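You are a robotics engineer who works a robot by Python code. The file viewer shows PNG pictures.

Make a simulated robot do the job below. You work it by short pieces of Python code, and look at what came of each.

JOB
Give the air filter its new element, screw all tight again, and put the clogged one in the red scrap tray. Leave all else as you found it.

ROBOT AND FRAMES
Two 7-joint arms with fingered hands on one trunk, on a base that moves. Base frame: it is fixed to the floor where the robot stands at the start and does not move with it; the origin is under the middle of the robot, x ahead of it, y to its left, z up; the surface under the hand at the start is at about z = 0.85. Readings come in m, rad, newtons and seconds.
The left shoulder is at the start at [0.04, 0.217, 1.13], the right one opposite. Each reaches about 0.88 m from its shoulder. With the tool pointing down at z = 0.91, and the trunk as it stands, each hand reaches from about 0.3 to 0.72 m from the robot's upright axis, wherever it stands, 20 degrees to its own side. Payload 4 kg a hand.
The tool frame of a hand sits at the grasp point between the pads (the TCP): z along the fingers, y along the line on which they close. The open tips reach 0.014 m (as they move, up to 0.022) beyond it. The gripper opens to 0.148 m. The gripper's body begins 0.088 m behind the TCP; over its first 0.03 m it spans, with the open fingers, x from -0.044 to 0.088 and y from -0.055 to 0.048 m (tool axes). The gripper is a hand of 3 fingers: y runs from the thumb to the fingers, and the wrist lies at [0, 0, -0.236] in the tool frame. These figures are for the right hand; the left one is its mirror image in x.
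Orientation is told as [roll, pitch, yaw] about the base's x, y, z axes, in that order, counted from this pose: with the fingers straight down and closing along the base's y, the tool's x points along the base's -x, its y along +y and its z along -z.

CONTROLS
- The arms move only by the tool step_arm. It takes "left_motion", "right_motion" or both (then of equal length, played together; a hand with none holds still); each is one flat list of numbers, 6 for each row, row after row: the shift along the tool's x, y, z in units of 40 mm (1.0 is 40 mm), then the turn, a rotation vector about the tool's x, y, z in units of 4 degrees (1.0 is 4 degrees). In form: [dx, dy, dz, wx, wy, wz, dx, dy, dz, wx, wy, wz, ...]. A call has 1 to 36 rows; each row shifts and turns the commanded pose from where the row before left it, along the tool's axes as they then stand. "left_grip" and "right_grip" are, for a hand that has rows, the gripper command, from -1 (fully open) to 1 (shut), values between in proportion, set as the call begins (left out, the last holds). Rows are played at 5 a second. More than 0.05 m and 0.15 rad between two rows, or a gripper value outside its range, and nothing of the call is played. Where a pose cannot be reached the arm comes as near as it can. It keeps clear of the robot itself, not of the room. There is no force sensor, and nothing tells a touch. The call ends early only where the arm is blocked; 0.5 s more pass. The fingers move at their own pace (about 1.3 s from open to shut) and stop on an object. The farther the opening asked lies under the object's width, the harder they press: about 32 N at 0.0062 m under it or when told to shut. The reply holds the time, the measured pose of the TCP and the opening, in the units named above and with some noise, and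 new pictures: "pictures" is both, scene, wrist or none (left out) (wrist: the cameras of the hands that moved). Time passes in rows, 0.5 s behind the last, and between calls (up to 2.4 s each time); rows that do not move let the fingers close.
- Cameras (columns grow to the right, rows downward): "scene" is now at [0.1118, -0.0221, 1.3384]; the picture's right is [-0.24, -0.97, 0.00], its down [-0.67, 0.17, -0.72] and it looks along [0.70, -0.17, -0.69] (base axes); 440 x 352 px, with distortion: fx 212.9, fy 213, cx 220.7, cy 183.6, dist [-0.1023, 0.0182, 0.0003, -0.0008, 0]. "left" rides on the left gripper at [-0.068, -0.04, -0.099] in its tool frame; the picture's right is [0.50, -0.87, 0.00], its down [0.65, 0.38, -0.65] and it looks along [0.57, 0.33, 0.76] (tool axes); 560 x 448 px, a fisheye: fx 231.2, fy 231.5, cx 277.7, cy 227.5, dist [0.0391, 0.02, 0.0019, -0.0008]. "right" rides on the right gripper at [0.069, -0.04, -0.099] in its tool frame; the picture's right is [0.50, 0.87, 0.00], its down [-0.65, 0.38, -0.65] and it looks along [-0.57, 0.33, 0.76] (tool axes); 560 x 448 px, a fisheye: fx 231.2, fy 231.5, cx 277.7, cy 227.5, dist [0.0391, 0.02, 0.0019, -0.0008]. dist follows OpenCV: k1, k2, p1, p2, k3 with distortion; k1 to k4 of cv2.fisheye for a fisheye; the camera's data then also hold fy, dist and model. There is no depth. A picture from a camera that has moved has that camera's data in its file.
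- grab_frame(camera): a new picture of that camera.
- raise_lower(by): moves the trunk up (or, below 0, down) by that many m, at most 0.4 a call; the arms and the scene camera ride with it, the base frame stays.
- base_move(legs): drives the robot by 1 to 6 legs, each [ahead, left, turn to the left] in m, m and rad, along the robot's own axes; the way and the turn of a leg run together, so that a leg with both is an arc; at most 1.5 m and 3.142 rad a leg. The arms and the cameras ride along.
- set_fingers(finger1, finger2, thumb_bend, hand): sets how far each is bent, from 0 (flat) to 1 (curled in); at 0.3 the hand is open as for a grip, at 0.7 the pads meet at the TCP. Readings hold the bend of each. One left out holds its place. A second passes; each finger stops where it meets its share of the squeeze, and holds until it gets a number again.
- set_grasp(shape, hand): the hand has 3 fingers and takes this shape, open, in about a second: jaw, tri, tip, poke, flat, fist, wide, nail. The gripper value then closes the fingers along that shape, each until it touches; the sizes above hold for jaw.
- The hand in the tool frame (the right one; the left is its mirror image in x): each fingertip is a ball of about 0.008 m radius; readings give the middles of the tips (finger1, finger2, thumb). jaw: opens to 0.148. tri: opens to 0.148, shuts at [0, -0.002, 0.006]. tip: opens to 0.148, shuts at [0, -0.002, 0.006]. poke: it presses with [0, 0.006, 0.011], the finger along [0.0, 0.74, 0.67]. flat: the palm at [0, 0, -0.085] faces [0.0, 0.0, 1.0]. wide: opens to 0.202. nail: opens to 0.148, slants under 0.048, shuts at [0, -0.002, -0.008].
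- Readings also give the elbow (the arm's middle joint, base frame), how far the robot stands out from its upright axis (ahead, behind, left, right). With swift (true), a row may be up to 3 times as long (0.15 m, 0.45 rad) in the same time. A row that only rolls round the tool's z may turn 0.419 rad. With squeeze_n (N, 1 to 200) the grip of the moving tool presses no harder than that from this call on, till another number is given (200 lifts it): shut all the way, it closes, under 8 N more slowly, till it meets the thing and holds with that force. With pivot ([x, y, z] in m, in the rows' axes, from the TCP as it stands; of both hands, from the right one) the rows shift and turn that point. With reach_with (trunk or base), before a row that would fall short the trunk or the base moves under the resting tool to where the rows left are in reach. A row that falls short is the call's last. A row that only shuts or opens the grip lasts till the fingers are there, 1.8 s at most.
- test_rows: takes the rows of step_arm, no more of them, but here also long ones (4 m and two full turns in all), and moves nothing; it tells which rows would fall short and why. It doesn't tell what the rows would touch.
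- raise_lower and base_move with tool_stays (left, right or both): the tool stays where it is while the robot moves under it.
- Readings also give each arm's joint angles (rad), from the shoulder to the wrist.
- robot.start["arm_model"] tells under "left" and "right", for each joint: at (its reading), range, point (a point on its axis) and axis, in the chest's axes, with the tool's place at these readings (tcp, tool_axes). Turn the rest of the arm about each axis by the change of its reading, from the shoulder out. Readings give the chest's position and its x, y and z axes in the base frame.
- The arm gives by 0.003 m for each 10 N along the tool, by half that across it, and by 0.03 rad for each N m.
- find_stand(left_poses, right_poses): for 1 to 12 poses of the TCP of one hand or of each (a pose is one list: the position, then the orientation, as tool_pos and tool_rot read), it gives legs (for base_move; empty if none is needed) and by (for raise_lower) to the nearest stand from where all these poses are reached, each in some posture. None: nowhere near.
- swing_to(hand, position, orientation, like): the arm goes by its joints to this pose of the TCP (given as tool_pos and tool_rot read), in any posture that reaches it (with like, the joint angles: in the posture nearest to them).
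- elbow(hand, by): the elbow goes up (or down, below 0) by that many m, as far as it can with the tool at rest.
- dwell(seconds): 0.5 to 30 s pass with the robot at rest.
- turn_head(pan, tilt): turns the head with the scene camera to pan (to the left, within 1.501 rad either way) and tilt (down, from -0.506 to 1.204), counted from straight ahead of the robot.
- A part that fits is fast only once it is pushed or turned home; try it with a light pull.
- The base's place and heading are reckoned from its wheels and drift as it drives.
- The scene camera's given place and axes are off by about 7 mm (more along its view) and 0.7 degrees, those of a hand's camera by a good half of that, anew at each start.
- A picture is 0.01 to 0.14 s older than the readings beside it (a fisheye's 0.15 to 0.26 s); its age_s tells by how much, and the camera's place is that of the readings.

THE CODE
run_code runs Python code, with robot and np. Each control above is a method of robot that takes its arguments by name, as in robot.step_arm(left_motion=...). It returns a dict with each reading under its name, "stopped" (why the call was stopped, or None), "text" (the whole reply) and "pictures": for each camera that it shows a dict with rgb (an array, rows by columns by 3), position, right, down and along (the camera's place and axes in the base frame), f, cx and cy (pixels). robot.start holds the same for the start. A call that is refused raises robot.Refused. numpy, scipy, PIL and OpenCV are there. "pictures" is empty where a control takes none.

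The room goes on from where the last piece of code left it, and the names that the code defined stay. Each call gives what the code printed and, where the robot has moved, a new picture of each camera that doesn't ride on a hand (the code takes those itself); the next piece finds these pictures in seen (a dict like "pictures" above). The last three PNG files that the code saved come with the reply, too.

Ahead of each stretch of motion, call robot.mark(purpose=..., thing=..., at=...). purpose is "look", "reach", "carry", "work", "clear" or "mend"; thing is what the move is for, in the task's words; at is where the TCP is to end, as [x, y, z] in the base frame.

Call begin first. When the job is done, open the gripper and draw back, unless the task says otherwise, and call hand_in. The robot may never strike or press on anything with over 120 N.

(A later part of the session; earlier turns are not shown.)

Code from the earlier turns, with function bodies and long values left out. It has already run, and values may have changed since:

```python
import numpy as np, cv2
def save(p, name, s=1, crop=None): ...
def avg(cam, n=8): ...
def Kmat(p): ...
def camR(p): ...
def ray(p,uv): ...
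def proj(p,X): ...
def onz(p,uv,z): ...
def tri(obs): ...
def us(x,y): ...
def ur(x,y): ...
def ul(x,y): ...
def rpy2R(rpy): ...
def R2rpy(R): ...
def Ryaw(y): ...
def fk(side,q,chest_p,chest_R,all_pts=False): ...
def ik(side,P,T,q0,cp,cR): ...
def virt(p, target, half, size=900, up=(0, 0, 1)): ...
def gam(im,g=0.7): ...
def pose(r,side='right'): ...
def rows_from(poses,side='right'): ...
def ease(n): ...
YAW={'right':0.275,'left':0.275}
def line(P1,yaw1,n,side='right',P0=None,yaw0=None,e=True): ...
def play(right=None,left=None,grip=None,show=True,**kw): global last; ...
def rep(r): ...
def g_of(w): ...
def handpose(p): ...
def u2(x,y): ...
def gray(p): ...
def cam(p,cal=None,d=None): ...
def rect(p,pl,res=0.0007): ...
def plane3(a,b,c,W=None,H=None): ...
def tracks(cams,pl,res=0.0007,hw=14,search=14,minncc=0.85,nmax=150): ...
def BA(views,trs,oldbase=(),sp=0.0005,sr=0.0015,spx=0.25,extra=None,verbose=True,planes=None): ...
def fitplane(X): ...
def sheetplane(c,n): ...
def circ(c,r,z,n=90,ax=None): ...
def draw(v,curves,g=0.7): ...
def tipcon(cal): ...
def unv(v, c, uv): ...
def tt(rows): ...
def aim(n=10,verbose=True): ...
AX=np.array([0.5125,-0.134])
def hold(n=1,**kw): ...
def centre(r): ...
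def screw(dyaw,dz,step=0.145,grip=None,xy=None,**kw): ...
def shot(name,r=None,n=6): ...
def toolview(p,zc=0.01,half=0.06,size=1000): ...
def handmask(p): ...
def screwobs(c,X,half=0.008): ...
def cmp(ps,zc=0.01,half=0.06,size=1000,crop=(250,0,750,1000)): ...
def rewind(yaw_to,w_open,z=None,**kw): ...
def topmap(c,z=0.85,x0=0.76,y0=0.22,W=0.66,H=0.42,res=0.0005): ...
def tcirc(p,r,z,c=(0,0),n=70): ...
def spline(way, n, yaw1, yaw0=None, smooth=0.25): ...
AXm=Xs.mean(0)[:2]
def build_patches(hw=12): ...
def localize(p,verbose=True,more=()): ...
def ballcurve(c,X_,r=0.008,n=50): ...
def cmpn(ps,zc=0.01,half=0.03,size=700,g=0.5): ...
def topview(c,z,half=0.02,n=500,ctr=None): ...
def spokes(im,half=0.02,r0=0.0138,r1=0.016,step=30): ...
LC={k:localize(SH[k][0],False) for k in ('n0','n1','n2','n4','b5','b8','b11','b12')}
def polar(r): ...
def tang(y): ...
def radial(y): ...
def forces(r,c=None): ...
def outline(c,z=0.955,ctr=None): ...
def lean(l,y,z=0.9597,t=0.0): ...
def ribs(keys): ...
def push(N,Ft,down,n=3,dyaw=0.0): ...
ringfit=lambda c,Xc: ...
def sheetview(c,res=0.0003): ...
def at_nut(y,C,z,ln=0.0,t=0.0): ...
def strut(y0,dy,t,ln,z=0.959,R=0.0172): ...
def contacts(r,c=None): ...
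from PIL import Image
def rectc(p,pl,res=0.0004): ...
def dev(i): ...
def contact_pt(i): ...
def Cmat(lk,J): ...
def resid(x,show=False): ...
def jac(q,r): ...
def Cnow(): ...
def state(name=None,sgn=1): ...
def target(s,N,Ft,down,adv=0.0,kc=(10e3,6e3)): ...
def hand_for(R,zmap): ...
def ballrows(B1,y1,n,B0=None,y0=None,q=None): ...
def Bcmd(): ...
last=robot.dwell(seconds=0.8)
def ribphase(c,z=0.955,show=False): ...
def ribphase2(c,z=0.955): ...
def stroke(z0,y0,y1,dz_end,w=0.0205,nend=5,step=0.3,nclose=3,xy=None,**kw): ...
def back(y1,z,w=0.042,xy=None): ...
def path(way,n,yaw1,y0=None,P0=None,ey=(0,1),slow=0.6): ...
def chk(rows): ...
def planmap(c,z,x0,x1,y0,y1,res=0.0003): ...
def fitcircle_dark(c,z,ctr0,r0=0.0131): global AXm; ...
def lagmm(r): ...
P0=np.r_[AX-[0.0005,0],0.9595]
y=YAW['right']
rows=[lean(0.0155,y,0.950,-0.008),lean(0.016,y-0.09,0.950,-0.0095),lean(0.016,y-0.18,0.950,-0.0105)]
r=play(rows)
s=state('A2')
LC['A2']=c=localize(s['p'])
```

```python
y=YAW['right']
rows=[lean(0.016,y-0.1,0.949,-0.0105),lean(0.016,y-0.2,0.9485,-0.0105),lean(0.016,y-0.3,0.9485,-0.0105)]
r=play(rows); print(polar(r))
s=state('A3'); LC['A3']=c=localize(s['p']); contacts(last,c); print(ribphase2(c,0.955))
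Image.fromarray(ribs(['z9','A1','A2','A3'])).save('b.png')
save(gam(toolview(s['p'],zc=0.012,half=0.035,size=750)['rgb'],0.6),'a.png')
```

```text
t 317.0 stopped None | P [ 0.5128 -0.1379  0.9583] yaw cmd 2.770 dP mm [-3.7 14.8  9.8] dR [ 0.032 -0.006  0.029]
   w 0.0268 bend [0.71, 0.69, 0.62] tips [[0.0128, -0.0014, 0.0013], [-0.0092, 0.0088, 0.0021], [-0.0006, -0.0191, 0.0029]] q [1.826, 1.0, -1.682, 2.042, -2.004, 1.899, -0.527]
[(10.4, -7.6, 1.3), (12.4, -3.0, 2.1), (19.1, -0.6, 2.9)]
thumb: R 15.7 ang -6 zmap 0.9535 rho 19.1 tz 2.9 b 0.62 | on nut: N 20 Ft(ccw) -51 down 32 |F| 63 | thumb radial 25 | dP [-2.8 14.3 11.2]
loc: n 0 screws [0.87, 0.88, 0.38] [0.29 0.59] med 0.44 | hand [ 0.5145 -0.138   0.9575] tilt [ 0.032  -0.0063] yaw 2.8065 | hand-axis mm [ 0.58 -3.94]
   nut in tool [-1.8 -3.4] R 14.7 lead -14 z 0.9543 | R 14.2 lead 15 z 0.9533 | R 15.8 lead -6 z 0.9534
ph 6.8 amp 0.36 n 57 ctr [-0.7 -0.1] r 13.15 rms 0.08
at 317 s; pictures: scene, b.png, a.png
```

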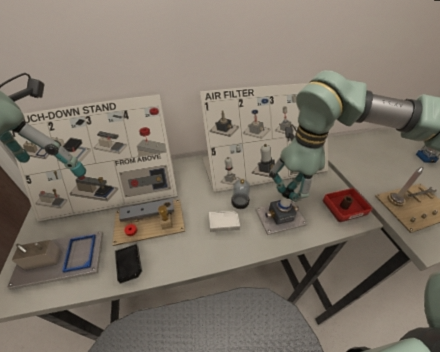

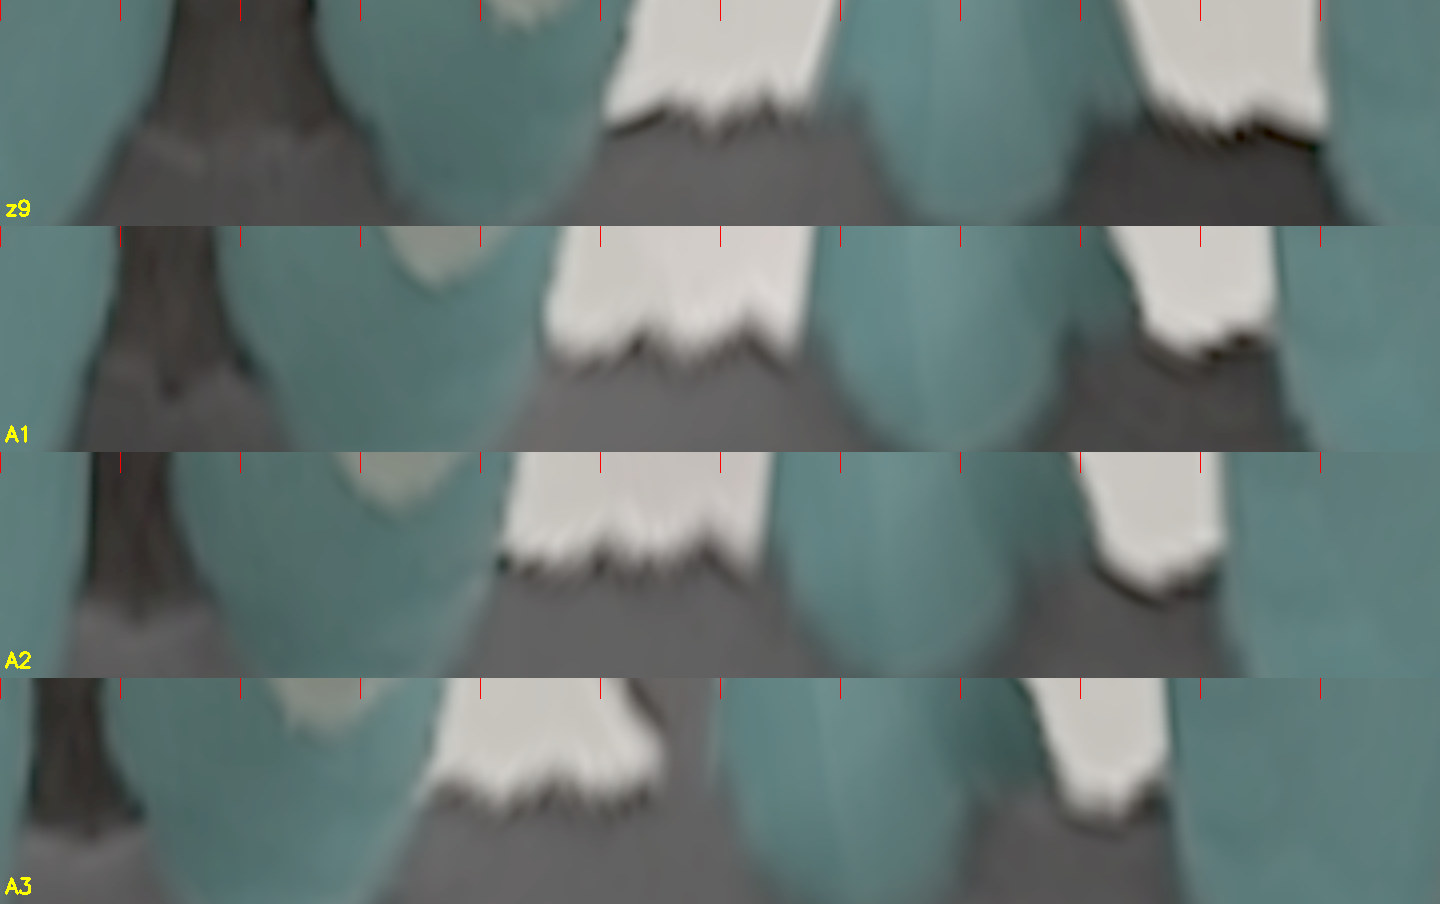

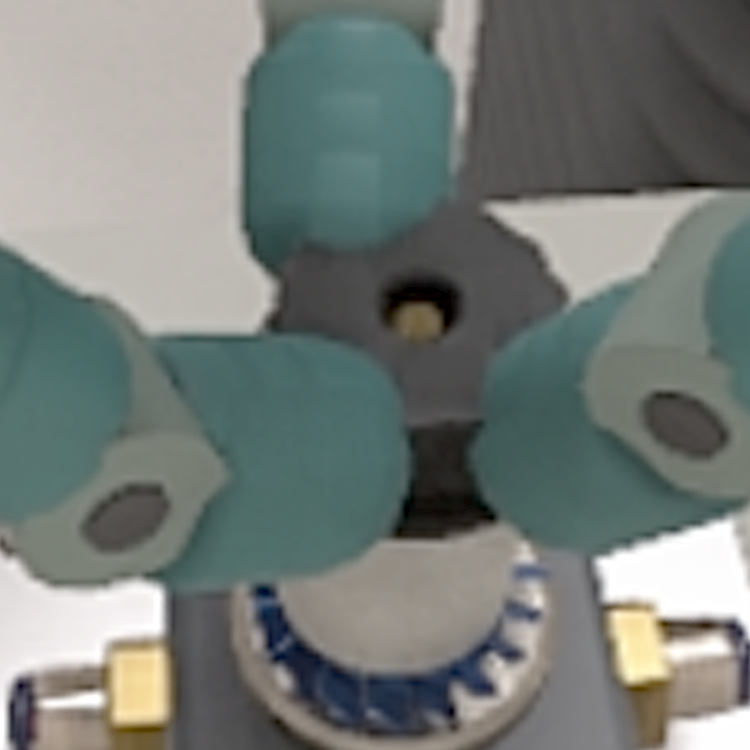

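```python
y=YAW['right']
r=play([lean(0.008,y,0.954,-0.004),lean(0.001,y,0.959,0.0)])
r=back(3.6,0.9597,w=0.04,xy=AX-[0.0005,0])
s=state('A4'); LC['A4']=c=localize(s['p']); contacts(last,c); print(ribphase2(c,0.955))
y=3.6; P0=np.r_[AX-[0.0005,0],0.9592]
rows=[(P0,y)]*3+[lean(0.005,y,0.9565),lean(0.010,y,0.953),lean(0.0145,y,0.950,-0.002),lean(0.016,y-0.1,0.950,-0.006),lean(0.016,y-0.2,0.950,-0.0085),lean(0.016,y-0.3,0.950,-0.0098),lean(0.016,y-0.4,0.950,-0.0102)]
r=play(rows,grip=g_of(0.02)); print(polar(r))
s=state('A5'); LC['A5']=c=localize(s['p']); contacts(last,c); print(ribphase2(c,0.955))
Image.fromarray(ribs(['A3','A4','A5'])).save('b.png')
save(gam(toolview(s['p'],zc=0.012,half=0.035,size=750)['rgb'],0.6),'a.png')
```

```text
t 318.1 stopped None | P [ 0.5131 -0.1342  0.9589] yaw cmd 2.770 dP mm [ 1.   0.7 -0.1] dR [ 0.01  -0.006  0.   ]
   w 0.0251 bend [0.7, 0.69, 0.63] tips [[0.0136, 0.0001, 0.0018], [-0.0085, 0.0118, 0.0017], [-0.0005, -0.0158, 0.0028]] q [1.852, 0.955, -1.705, 2.051, -2.005, 1.908, -0.454]
t 319.8 stopped None | P [ 0.5127 -0.1341  0.9574] yaw cmd 3.600 dP mm [ 0.7 -0.1 -2.3] dR [ 0.    -0.001 -0.004]
   w 0.0414 bend [0.59, 0.59, 0.59] tips [[0.0257, 0.0141, 0.0059], [-0.0246, 0.014, 0.0056], [0.0, -0.0283, 0.0056]] q [1.913, 0.942, -1.794, 2.047, -1.96, 1.852, -1.26]
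thumb: R 27.1 ang -2 zmap 0.9499 rho 28.3 tz 5.6 b 0.59 | on nut: N -6 Ft(ccw) 8 down -4 |F| 11 | thumb radial -6 | dP [ 1.6 -0.8 -0.3]
loc: n 18 screws [0.9, 0.75, 0.43, 0.85] [0.17 0.84 1.29] med 0.13 | hand [ 0.5145 -0.1336  0.9562] tilt [ 0.0016 -0.0019] yaw -2.6944 | hand-axis mm [0.62 0.43]
   nut in tool [-0.8  0.1] R 29.9 lead 1 z 0.9485 | R 27.6 lead 1 z 0.9487 | R 28.4 lead -2 z 0.9488
ph 8.5 amp 0.27 n 137 ctr [-0.5 -0.2] r 13.16 rms 0.09
t 322.9 stopped None | P [ 0.5246 -0.1454  0.9445] yaw cmd 3.200 dP mm [ 1.   4.  -5.5] dR [-0.007  0.002  0.008]
   w 0.0279 bend [0.73, 0.67, 0.61] tips [[0.0062, 0.0036, -0.0011], [-0.0139, 0.0073, 0.0047], [0.0001, -0.0253, 0.0058]] q [1.862, 0.969, -1.773, 2.018, -2.004, 1.868, -0.925]
[(7.2, 0.0, -1.1), (15.7, 0.6, 4.7), (25.3, 0.1, 5.8)]
thumb: R 19.8 ang -43 zmap 0.9364 rho 25.3 tz 5.8 b 0.61 | on nut: N 45 Ft(ccw) 2 down -36 |F| 58 | thumb radial 32 | dP [ 2.6  5.4 -3.7]
loc: n 2 screws [0.88, 0.85, 0.84] [0.17 0.42 1.54] med 0.17 | hand [ 0.5257 -0.1446  0.9441] tilt [-0.0062  0.0046] yaw -3.073 | hand-axis mm [ 11.81 -10.52]
   nut in tool [-11.  -11.3] R 22.8 lead -11 z 0.9433 | R 18.9 lead 54 z 0.9377 | R 17.9 lead -38 z 0.9363
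ph 7.9 amp 0.33 n 130 ctr [-0.7 -0.2] r 13.15 rms 0.13
at 323 s; pictures: scene, b.png, a.png
```

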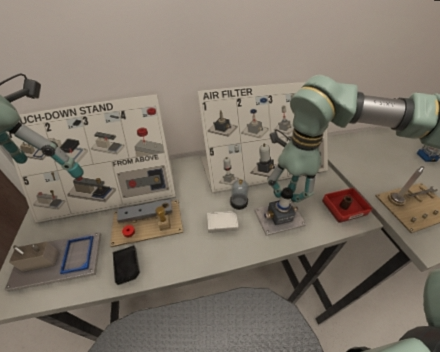

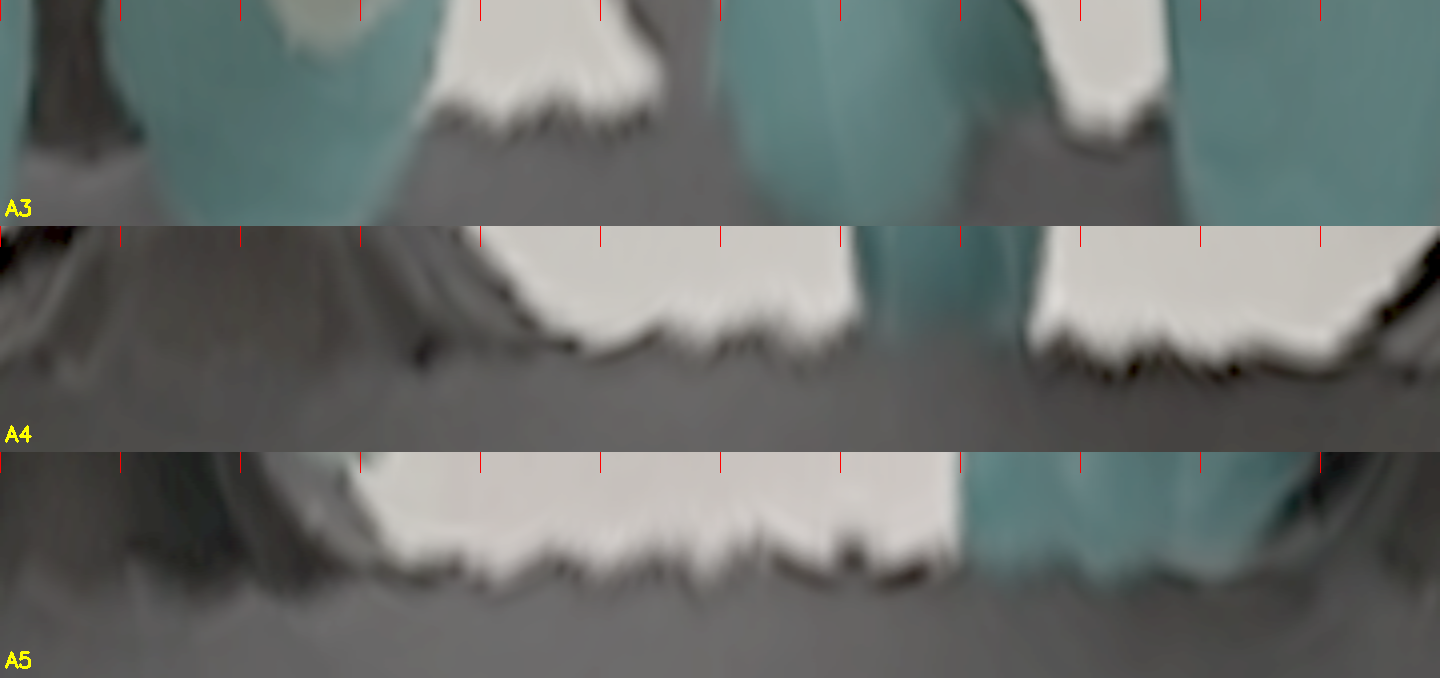

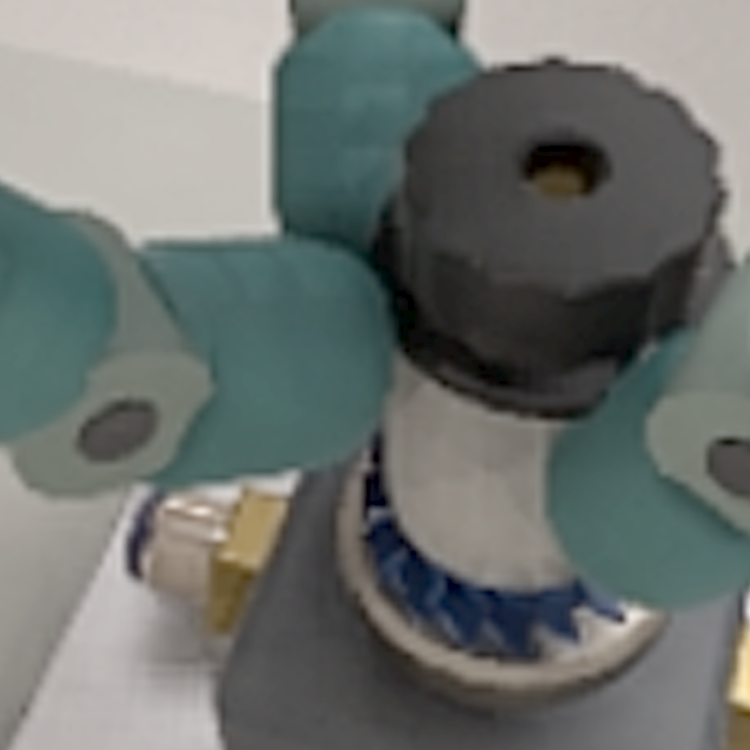

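```python
robot.mark(purpose='mend',thing='knurled nut of the air filter',at=[AX[0],AX[1],0.9597])
y=YAW['right']; P1=np.r_[AX-[0.0005,0],0.950]; P2=np.r_[AX-[0.0005,0],0.9605]
r=play(line(P1,y+0.1,3,e=False)+line(P2,3.6,3,P0=P1,yaw0=y+0.1,e=False),grip=g_of(0.044)); print(polar(r))
s=state('A6'); LC['A6']=c=localize(s['p']); contacts(last,c); print(ribphase2(c,0.955))
save(gam(toolview(s['p'],zc=0.015,half=0.04,size=900)['rgb'],0.6),'a.png')
```

```text
t 324.8 stopped None | P [ 0.5133 -0.1345  0.9579] yaw cmd 3.600 dP mm [ 1.3 -0.5 -2.6] dR [-0.001 -0.     0.   ]
   w 0.0448 bend [0.58, 0.58, 0.58] tips [[0.0258, 0.015, 0.0057], [-0.0256, 0.0146, 0.0062], [-0.0001, -0.0304, 0.0057]] q [1.909, 0.941, -1.787, 2.047, -1.963, 1.861, -1.264]
[(29.8, 0.1, 5.7), (29.5, 0.2, 6.2), (30.4, -0.1, 5.7)]
thumb: R 29.5 ang 0 zmap 0.9496 rho 30.4 tz 5.7 b 0.58 | on nut: N -4 Ft(ccw) 5 down -6 |F| 8 | thumb radial -4 | dP [ 0.6 -0.9 -1.2]
loc: n 18 screws [0.9, 0.82, 0.39, 0.88] [0.12 0.74 1.21] med 0.11 | hand [ 0.5138 -0.1329  0.9563] tilt [-0.0007 -0.0012] yaw -2.6862 | hand-axis mm [-0.12  1.16]
   nut in tool [-0.4  1.1] R 29.7 lead 2 z 0.9489 | R 28.6 lead -1 z 0.9483 | R 31.5 lead -1 z 0.9488
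ph 8.7 amp 0.31 n 145 ctr [-0.5 -0.2] r 13.15 rms 0.09
at 325 s; pictures: scene, a.png
```

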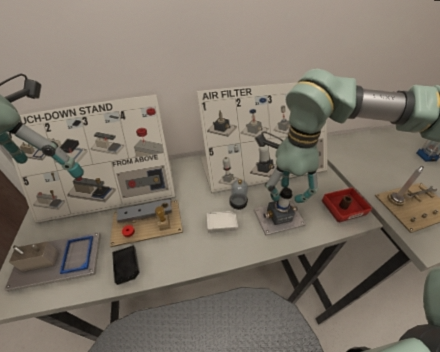

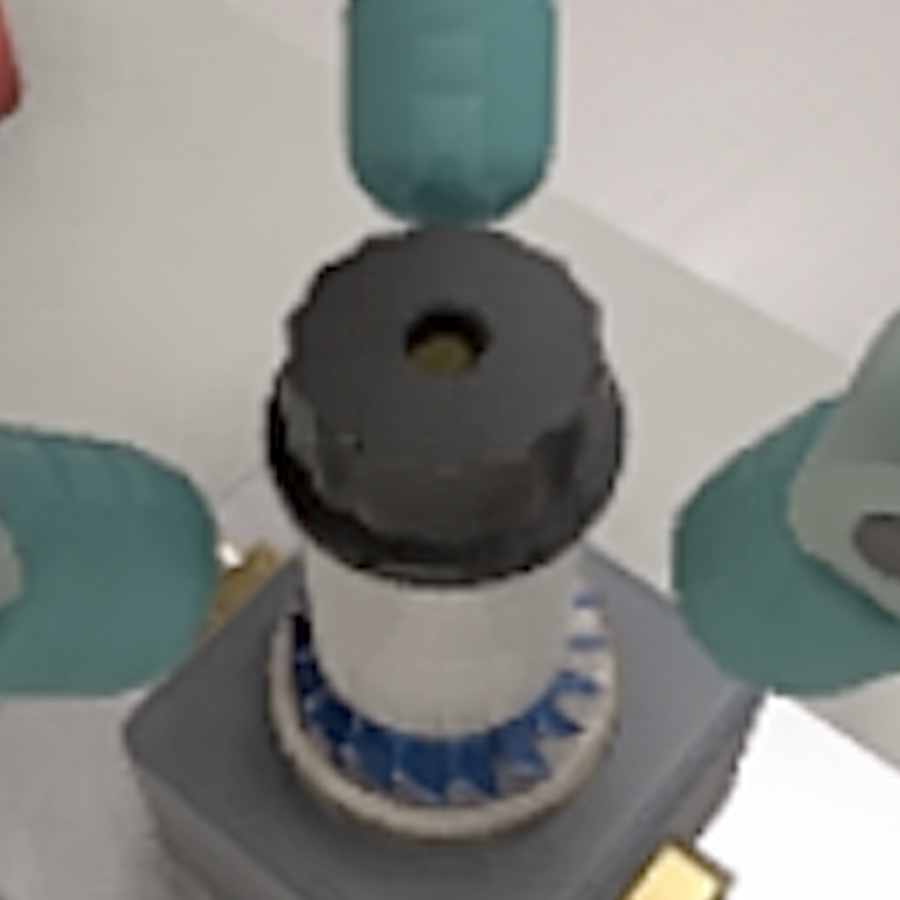

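```python
y=3.6; P0=np.r_[AX-[0.0005,0.0005],0.9603]
robot.mark(purpose='work',thing='knurled nut of the air filter',at=[float(v) for v in P0])
r=play([(P0,y)]*4,grip=g_of(0.0195)); pl=polar(r); print(pl)
if max(q[0] for q in pl)>19.0:
    r=play([(P0,y)]*3); pl=polar(r); print(pl)
if max(q[0] for q in pl)<=19.3:
    r=play([lean(0.005,y,0.957),lean(0.010,y,0.9535),lean(0.0135,y,0.9505,-0.001)]); print(polar(r))
s=state('A7'); LC['A7']=c=localize(s['p']); contacts(last,c); print(ribphase2(c,0.955))
save(gam(toolview(s['p'],zc=0.012,half=0.035,size=750)['rgb'],0.6),'a.png')
```

```text
t 326.1 stopped None | P [ 0.5132 -0.1333  0.9592] yaw cmd 3.600 dP mm [ 1.2  1.2 -1.1] dR [-0.003 -0.003 -0.001]
   w 0.0275 bend [0.65, 0.64, 0.63] tips [[0.0168, 0.0087, 0.0046], [-0.0173, 0.0097, 0.0053], [0.0002, -0.0199, 0.0053]] q [1.911, 0.942, -1.785, 2.047, -1.963, 1.861, -1.264]
[(18.9, -0.9, 4.6), (19.8, 0.2, 5.3), (19.9, 0.2, 5.3)]
t 326.8 stopped None | P [ 0.5132 -0.1333  0.9593] yaw cmd 3.600 dP mm [ 1.2  1.2 -1. ] dR [-0.002 -0.004 -0.001]
   w 0.0274 bend [0.65, 0.64, 0.63] tips [[0.0168, 0.0087, 0.0046], [-0.0179, 0.0092, 0.0046], [0.0002, -0.0199, 0.0053]] q [1.911, 0.942, -1.785, 2.047, -1.963, 1.861, -1.264]
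[(18.9, -0.9, 4.6), (20.1, 1.0, 4.6), (19.9, 0.2, 5.3)]
thumb: R 18.1 ang -6 zmap 0.9504 rho 19.9 tz 5.3 b 0.63 | on nut: N -5 Ft(ccw) 15 down -9 |F| 18 | thumb radial -7 | dP [ 2.6 -0.6 -0.6]
loc: n 18 screws [0.89, 0.76, 0.4, 0.86] [0.04 0.7  1.24] med 0.11 | hand [ 0.5141 -0.1333  0.958 ] tilt [-0.0007 -0.0035] yaw -2.6848 | hand-axis mm [0.19 0.77]
   nut in tool [-0.5  0.6] R 19.1 lead 2 z 0.9516 | R 19.4 lead -1 z 0.9515 | R 20.5 lead -1 z 0.9508
ph 9.2 amp 0.31 n 109 ctr [-0.6 -0.3] r 13.11 rms 0.10
at 327 s; pictures: scene, a.png
```

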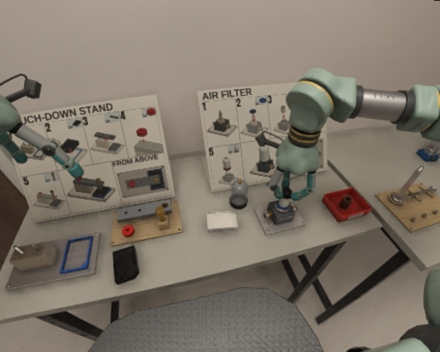

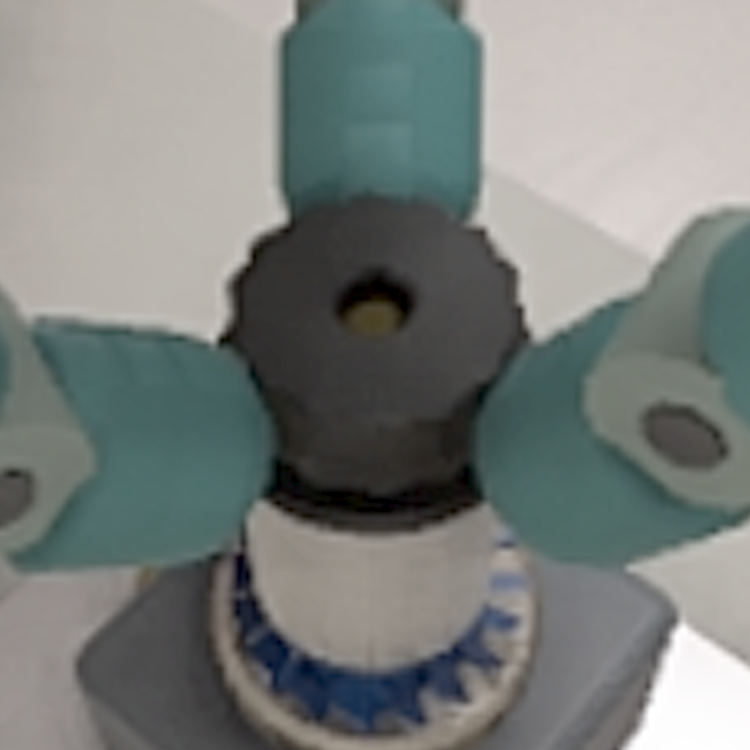

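```python
r=play([(np.r_[AX-[0.0005,0.0005],0.9603],3.6)]*3,grip=g_of(0.016)); pl=polar(r); print(pl)
s=state('A8'); LC['A8']=c=localize(s['p']); contacts(last,c); print(ribphase2(c,0.955))
save(gam(toolview(s['p'],zc=0.012,half=0.035,size=750)['rgb'],0.6),'a.png')
```

```text
t 327.8 stopped None | P [ 0.5132 -0.1333  0.9593] yaw cmd 3.600 dP mm [ 1.2  1.2 -1. ] dR [-0.002 -0.004 -0.001]
   w 0.0274 bend [0.65, 0.64, 0.63] tips [[0.0168, 0.0087, 0.0046], [-0.0179, 0.0092, 0.0046], [0.0002, -0.0199, 0.0053]] q [1.911, 0.942, -1.785, 2.047, -1.963, 1.861, -1.264]
[(18.9, -0.9, 4.6), (20.1, 1.0, 4.6), (19.9, 0.2, 5.3)]
thumb: R 18.1 ang -6 zmap 0.9504 rho 19.9 tz 5.3 b 0.63 | on nut: N -5 Ft(ccw) 15 down -9 |F| 18 | thumb radial -7 | dP [ 2.6 -0.6 -0.6]
loc: n 18 screws [0.89, 0.75, 0.4, 0.85] [0.04 0.7  1.31] med 0.1 | hand [ 0.5141 -0.1333  0.9579] tilt [-0.0008 -0.0036] yaw -2.685 | hand-axis mm [0.21 0.78]
   nut in tool [-0.5  0.6] R 19.1 lead 2 z 0.9516 | R 19.4 lead -1 z 0.9515 | R 20.5 lead -2 z 0.9508
ph 9.4 amp 0.32 n 110 ctr [-0.5 -0.3] r 13.10 rms 0.11
at 328 s; pictures: scene, a.png
```

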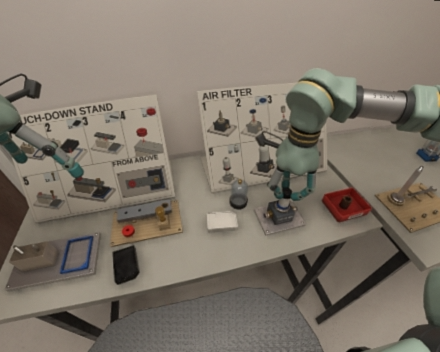

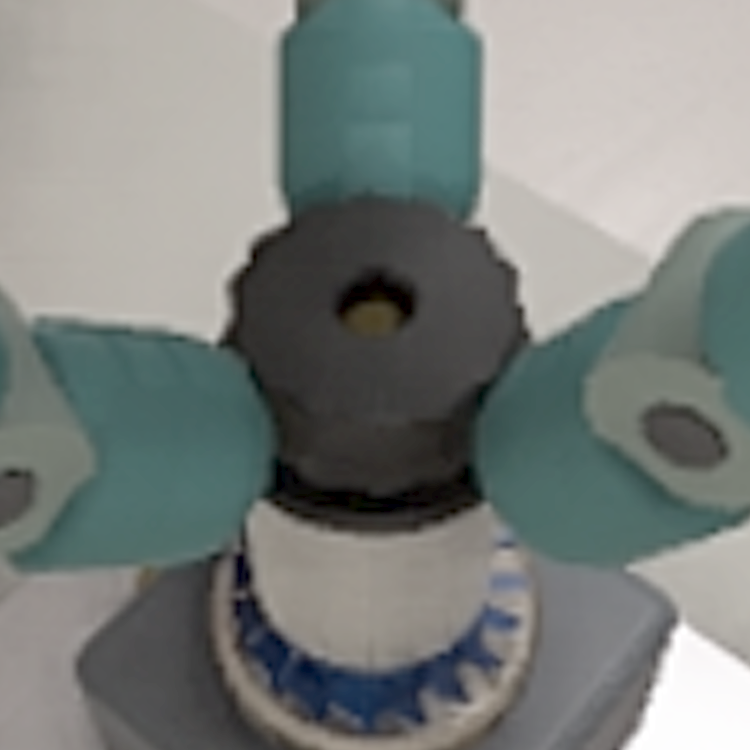

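```python
r=play([(np.r_[AX-[0.0005,0.0005],0.9632],3.6)]*3); pl=polar(r); print(pl)
s=state('A9'); LC['A9']=c=localize(s['p']); contacts(last,c); print(ribphase2(c,0.955))
save(gam(toolview(s['p'],zc=0.012,half=0.035,size=750)['rgb'],0.6),'a.png')
```

```text
t 329.1 stopped None | P [ 0.5131 -0.1348  0.9603] yaw cmd 3.600 dP mm [ 1.1 -0.3 -2.9] dR [-0.004 -0.001 -0.003]
   w 0.0254 bend [0.65, 0.64, 0.63] tips [[0.0168, 0.0087, 0.0046], [-0.0176, 0.0086, 0.0052], [0.0, -0.0193, 0.0059]] q [1.915, 0.941, -1.785, 2.046, -1.962, 1.866, -1.265]
[(18.9, -0.9, 4.6), (19.5, 1.4, 5.2), (19.3, 0.0, 5.9)]
thumb: R 18.3 ang -2 zmap 0.9522 rho 19.3 tz 5.9 b 0.63 | on nut: N -2 Ft(ccw) 9 down -8 |F| 13 | thumb radial -2 | dP [ 1.1 -0.3 -1.2]
loc: n 18 screws [0.9, 0.76, 0.39, 0.85] [0.09 0.75 1.35] med 0.1 | hand [ 0.5144 -0.1334  0.9588] tilt [-0.0016 -0.0009] yaw -2.6857 | hand-axis mm [0.46 0.62]
   nut in tool [-0.7  0.3] R 19.4 lead 2 z 0.9524 | R 18.8 lead -0 z 0.9518 | R 19.7 lead -2 z 0.9510
ph 8.4 amp 0.29 n 111 ctr [-0.5 -0.2] r 13.16 rms 0.10
at 329 s; pictures: scene, a.png
```

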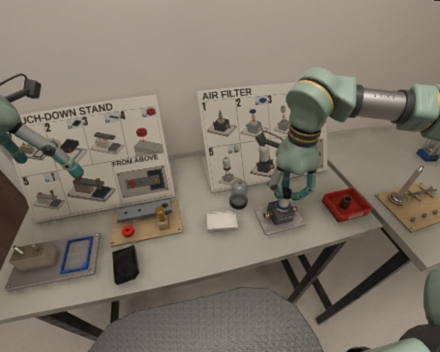

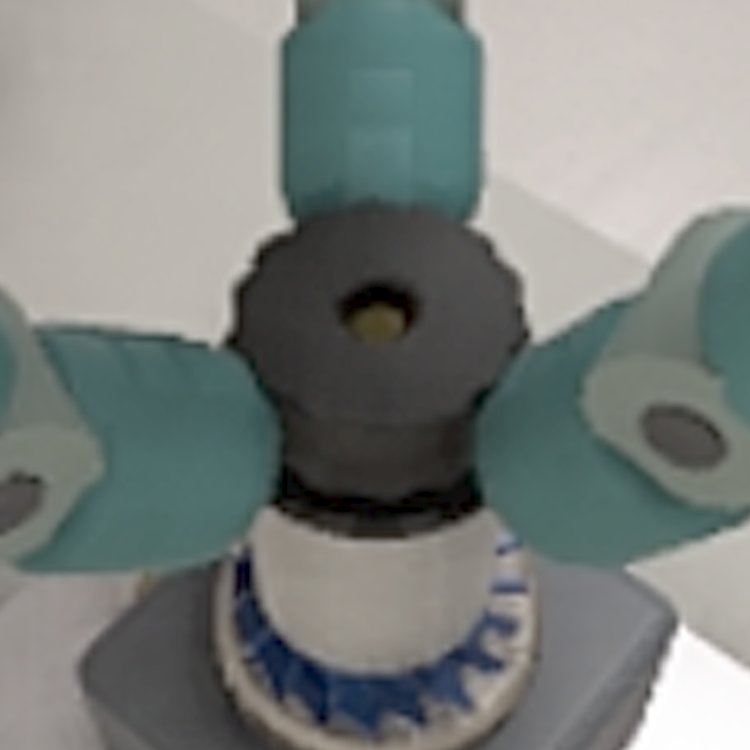

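```python
y=3.6; P0=np.r_[AX-[0.0005,0.0005],0.9578]
r=play([(np.r_[P0[:2],0.961],y),(P0,y),(P0,y)],grip=g_of(0.04)); print(polar(r))
r=play([(P0,y),(P0,y),(P0+[0,0,0.0005],y),(P0+[0,0,0.001],y)],grip=g_of(0.0195)); pl=polar(r); print(pl)
s=state('B0'); LC['B0']=c=localize(s['p']); contacts(last,c); print(ribphase2(c,0.955))
save(gam(toolview(s['p'],zc=0.012,half=0.035,size=750)['rgb'],0.6),'a.png')
```

```text
t 330.3 stopped None | P [ 0.5137 -0.1342  0.9544] yaw cmd 3.600 dP mm [ 1.7  0.3 -3.4] dR [-0.002  0.    -0.001]
   w 0.0414 bend [0.59, 0.59, 0.58] tips [[0.0239, 0.014, 0.0053], [-0.0253, 0.0144, 0.0055], [-0.0001, -0.0286, 0.0059]] q [1.902, 0.942, -1.787, 2.049, -1.969, 1.854, -1.26]
[(27.7, 0.2, 5.3), (29.1, 0.2, 5.5), (28.6, -0.1, 5.9)]
t 331.9 stopped None | P [ 0.5152 -0.1322  0.9571] yaw cmd 3.600 dP mm [ 3.2  2.3 -1.7] dR [ 0.003  0.001 -0.006]
   w 0.0312 bend [0.68, 0.65, 0.62] tips [[0.0112, 0.0077, 0.0038], [-0.0162, 0.0118, 0.0039], [0.0007, -0.0189, 0.0037]] q [1.908, 0.941, -1.784, 2.042, -1.962, 1.859, -1.262]
[(13.5, 1.1, 3.8), (19.9, -2.1, 3.9), (18.9, 0.7, 3.7)]
thumb: R 18.1 ang -14 zmap 0.9516 rho 18.9 tz 3.7 b 0.62 | on nut: N 1 Ft(ccw) 23 down -11 |F| 26 | thumb radial -4 | dP [4.  0.8 0.3]
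loc: n 18 screws [0.9, 0.8, 0.87] [0.07 0.73 1.21] med 0.09 | hand [ 0.5152 -0.1325  0.9568] tilt [0.002  0.0022] yaw -2.6894 | hand-axis mm [1.25 1.59]
   nut in tool [-1.8  0.9] R 14.7 lead 7 z 0.9512 | R 18.1 lead 1 z 0.9511 | R 20.0 lead -5 z 0.9514
ph 8.0 amp 0.34 n 97 ctr [-0.5 -0.4] r 13.14 rms 0.11
at 332 s; pictures: scene, a.png
```

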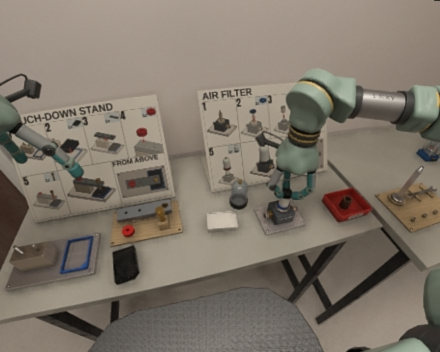

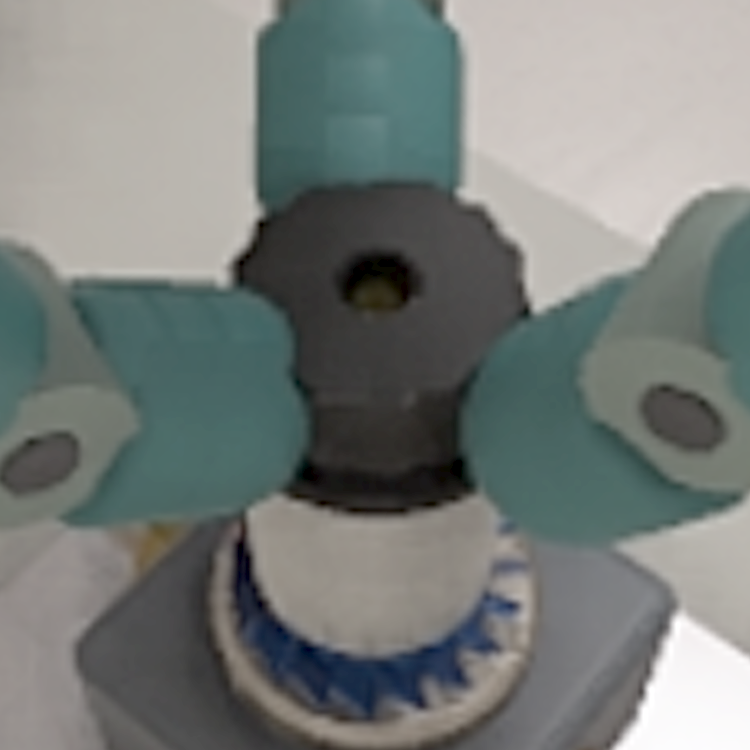

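```python
y=3.6
r=play([lean(0.005,y,0.9588),lean(0.010,y,0.9575),lean(0.014,y,0.9555,-0.002)]); print(polar(r))
s=state('B1'); LC['B1']=c=localize(s['p']); contacts(last,c); print(ribphase2(c,0.955))
save(gam(toolview(s['p'],zc=0.012,half=0.035,size=750)['rgb'],0.6),'a.png')
```

```text
t 333.0 stopped None | P [ 0.5179 -0.1347  0.9586] yaw cmd 3.600 dP mm [-2.6 11.   3.1] dR [ 0.005  0.006 -0.001]
   w 0.0308 bend [0.7, 0.67, 0.6] tips [[0.0091, 0.0045, 0.0024], [-0.0128, 0.0108, 0.0027], [0.0002, -0.0214, 0.0023]] q [1.906, 0.956, -1.791, 2.019, -1.957, 1.855, -1.304]
[(10.1, -0.7, 2.4), (16.5, -3.0, 2.7), (21.4, 0.2, 2.3)]
thumb: R 17.4 ang -15 zmap 0.9536 rho 21.4 tz 2.3 b 0.60 | on nut: N 36 Ft(ccw) -10 down 5 |F| 38 | thumb radial 38 | dP [-2.3  9.3  4.1]
loc: n 18 screws [0.89, 0.76, 0.86] [0.17 0.76 1.17] med 0.11 | hand [ 0.5188 -0.1355  0.9569] tilt [0.006  0.0078] yaw -2.684 | hand-axis mm [ 4.9  -1.45]
   nut in tool [-3.7 -3.4] R 15.1 lead -5 z 0.9526 | R 16.9 lead 17 z 0.9524 | R 18.4 lead -12 z 0.9530
ph 8.7 amp 0.34 n 95 ctr [-0.5 -0.3] r 13.20 rms 0.12
at 333 s; pictures: scene, a.png
```

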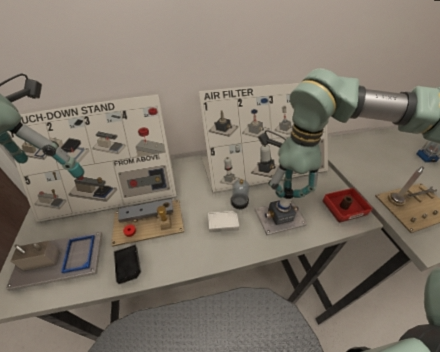

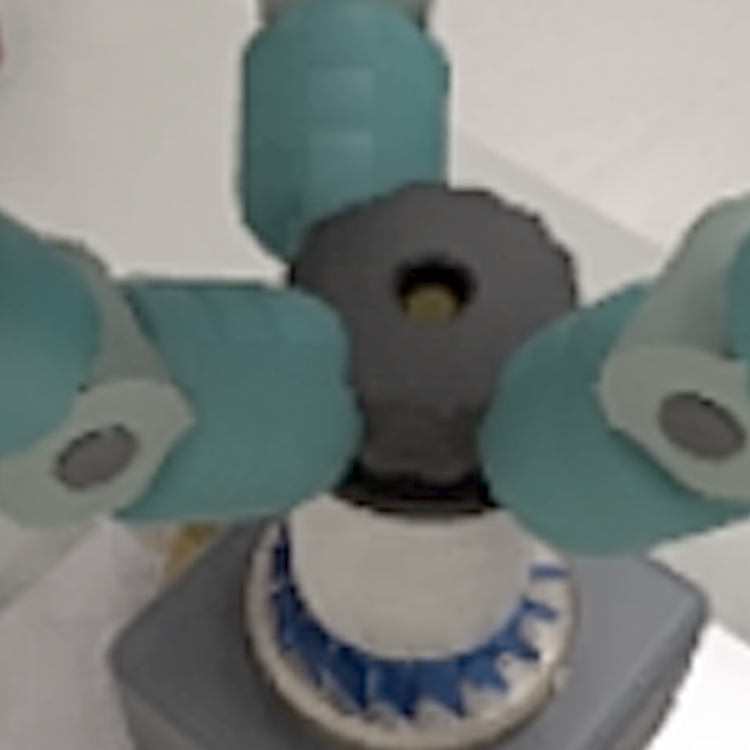

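```python
y=3.6
rows=[lean(0.0155,y-0.08,0.953,-0.005),lean(0.016,y-0.17,0.951,-0.008),lean(0.016,y-0.27,0.9505,-0.010),lean(0.016,y-0.37,0.9505,-0.011)]
r=play(rows); print(polar(r))
s=state('B2'); LC['B2']=c=localize(s['p']); contacts(last,c); print(ribphase2(c,0.955))
Image.fromarray(ribs(['A6','B1','B2'])).save('b.png')
save(gam(toolview(s['p'],zc=0.012,half=0.035,size=750)['rgb'],0.6),'a.png')
```

```text
t 334.5 stopped None | P [ 0.5166 -0.1392  0.9572] yaw cmd 3.230 dP mm [-8.3  9.8  6.7] dR [0.023 0.015 0.027]
   w 0.0304 bend [0.71, 0.69, 0.59] tips [[0.0113, -0.0003, 0.0021], [-0.0073, 0.0122, 0.0019], [-0.0003, -0.0233, 0.004]] q [1.866, 0.976, -1.749, 2.004, -1.963, 1.871, -0.993]
[(9.6, -5.9, 2.1), (12.4, -6.9, 1.9), (23.3, -0.3, 4.0)]
thumb: R 17.8 ang -7 zmap 0.9519 rho 23.3 tz 4.0 b 0.59 | on nut: N 17 Ft(ccw) -68 down 45 |F| 84 | thumb radial 24 | dP [-9.2  9.5  8.7]
loc: n 2 screws [0.89, 0.83, 0.84] [0.27 0.53 1.21] med 0.27 | hand [ 0.5173 -0.139   0.9565] tilt [0.0254 0.0178] yaw -3.0202 | hand-axis mm [ 3.42 -4.97]
   nut in tool [-2.7 -5.2] R 14.9 lead -21 z 0.9525 | R 18.0 lead 16 z 0.9526 | R 18.3 lead -8 z 0.9514
ph 7.1 amp 0.36 n 111 ctr [-0.5 -0.4] r 13.11 rms 0.08
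at 334 s; pictures: scene, b.png, a.png
```

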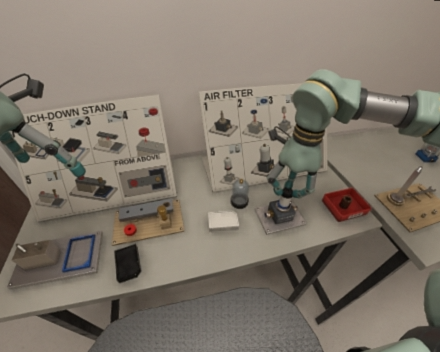

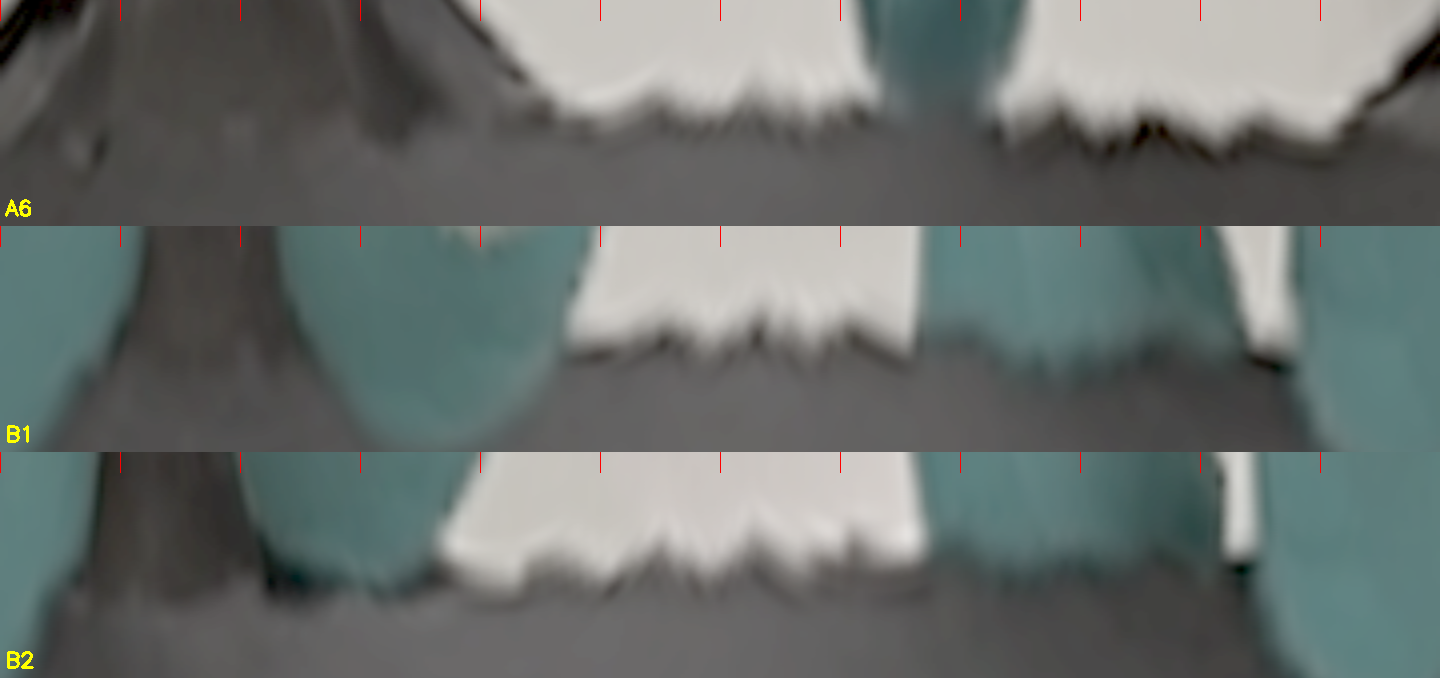

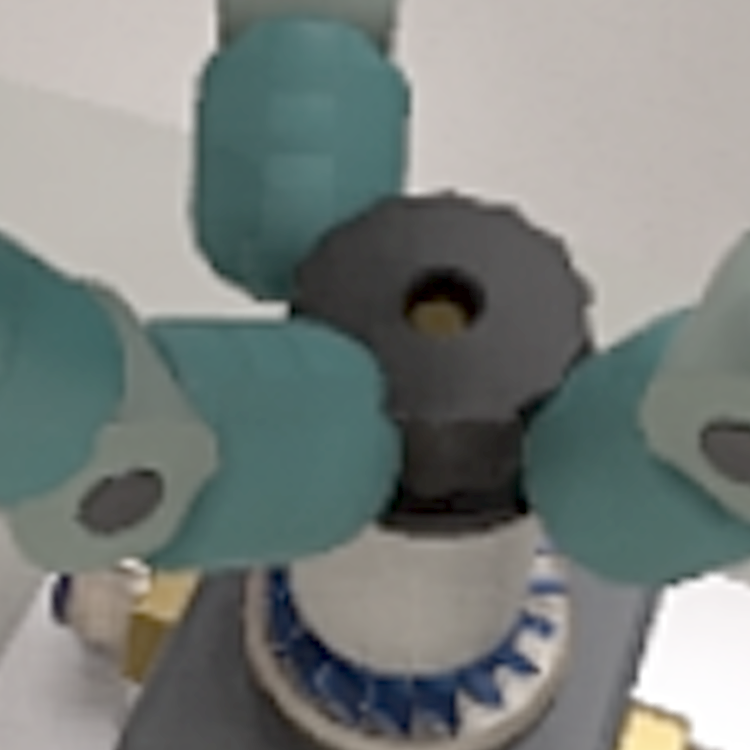

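```python
y=YAW['right']
robot.mark(purpose='clear',thing='knurled nut of the air filter',at=[AX[0],AX[1],0.96])
r=play([lean(0.008,y,0.9545,-0.005),lean(0.001,y,0.959,0.0)])
r=play([(np.r_[AX,0.9595],y),(np.r_[AX,0.961],y)],grip=g_of(0.068)); print(polar(r))
s=state('B3'); LC['B3']=c=localize(s['p']); print(ribphase2(c,0.955))
v=virt(c,np.r_[AXm,0.93],0.04,size=800)
Image.fromarray(draw(v,[circ(AXm,0.0131,0.955),circ(AXm,0.0133,0.9095),circ(AXm,0.0157,0.942)],0.7)).save('a.png')
c=LC['x0']; BM=np.array([0.5665,-0.021])
ims=[]
for k in ('x0','x1','x5','w2'):
    c=LC[k]; v=virt(c,np.r_[BM,0.89],0.06,size=600); ims.append(draw(v,[circ(BM,0.026,0.8468),circ(BM,0.004,0.9388,20),circ(BM,0.023,0.90)],0.8))
Image.fromarray(np.vstack([np.hstack(ims[:2]),np.hstack(ims[2:])])).save('b.png')
```

```text
t 335.6 stopped None | P [ 0.5258 -0.1324  0.9586] yaw cmd 3.230 dP mm [13.2  2.6 -0.4] dR [ 0.009 -0.018 -0.003]
   w 0.0106 bend [0.74, 0.77, 0.67] tips [[0.0064, -0.0039, -0.0009], [0.0088, 0.008, -0.0063], [-0.0001, -0.0086, 0.001]] q [1.876, 0.949, -1.74, 2.037, -2.002, 1.881, -0.911]
t 337.7 stopped None | P [ 0.517  -0.1343  0.9563] yaw cmd 3.230 dP mm [ 4.5 -0.3 -4.7] dR [-0.001 -0.001  0.001]
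   w 0.0684 bend [0.52, 0.51, 0.51] tips [[0.0355, 0.0206, 0.0054], [-0.0368, 0.0211, 0.0061], [0.0004, -0.0425, 0.0055]] q [1.873, 0.942, -1.745, 2.032, -1.99, 1.89, -0.92]
[(41.0, 0.1, 5.4), (42.4, 0.1, 6.1), (42.5, 0.4, 5.5)]
thumb: R 40.6 ang -9 zmap 0.9478 rho 42.5 tz 5.5 b 0.51 | on nut: N 6 Ft(ccw) 41 down -29 |F| 51 | thumb radial -1 | dP [ 5.8 -1.9 -3.7]
loc: n 2 screws [0.88, 0.82, 0.81] [0.37 0.27 0.16] med 0.16 | hand [ 0.518  -0.1343  0.9551] tilt [ 0.002  -0.0021] yaw -3.0499 | hand-axis mm [ 4.08 -0.25]
ph 10.3 amp 0.34 n 187 ctr [ 0.1 -0.2] r 13.13 rms 0.09
at 338 s; pictures: scene, a.png, b.png
```

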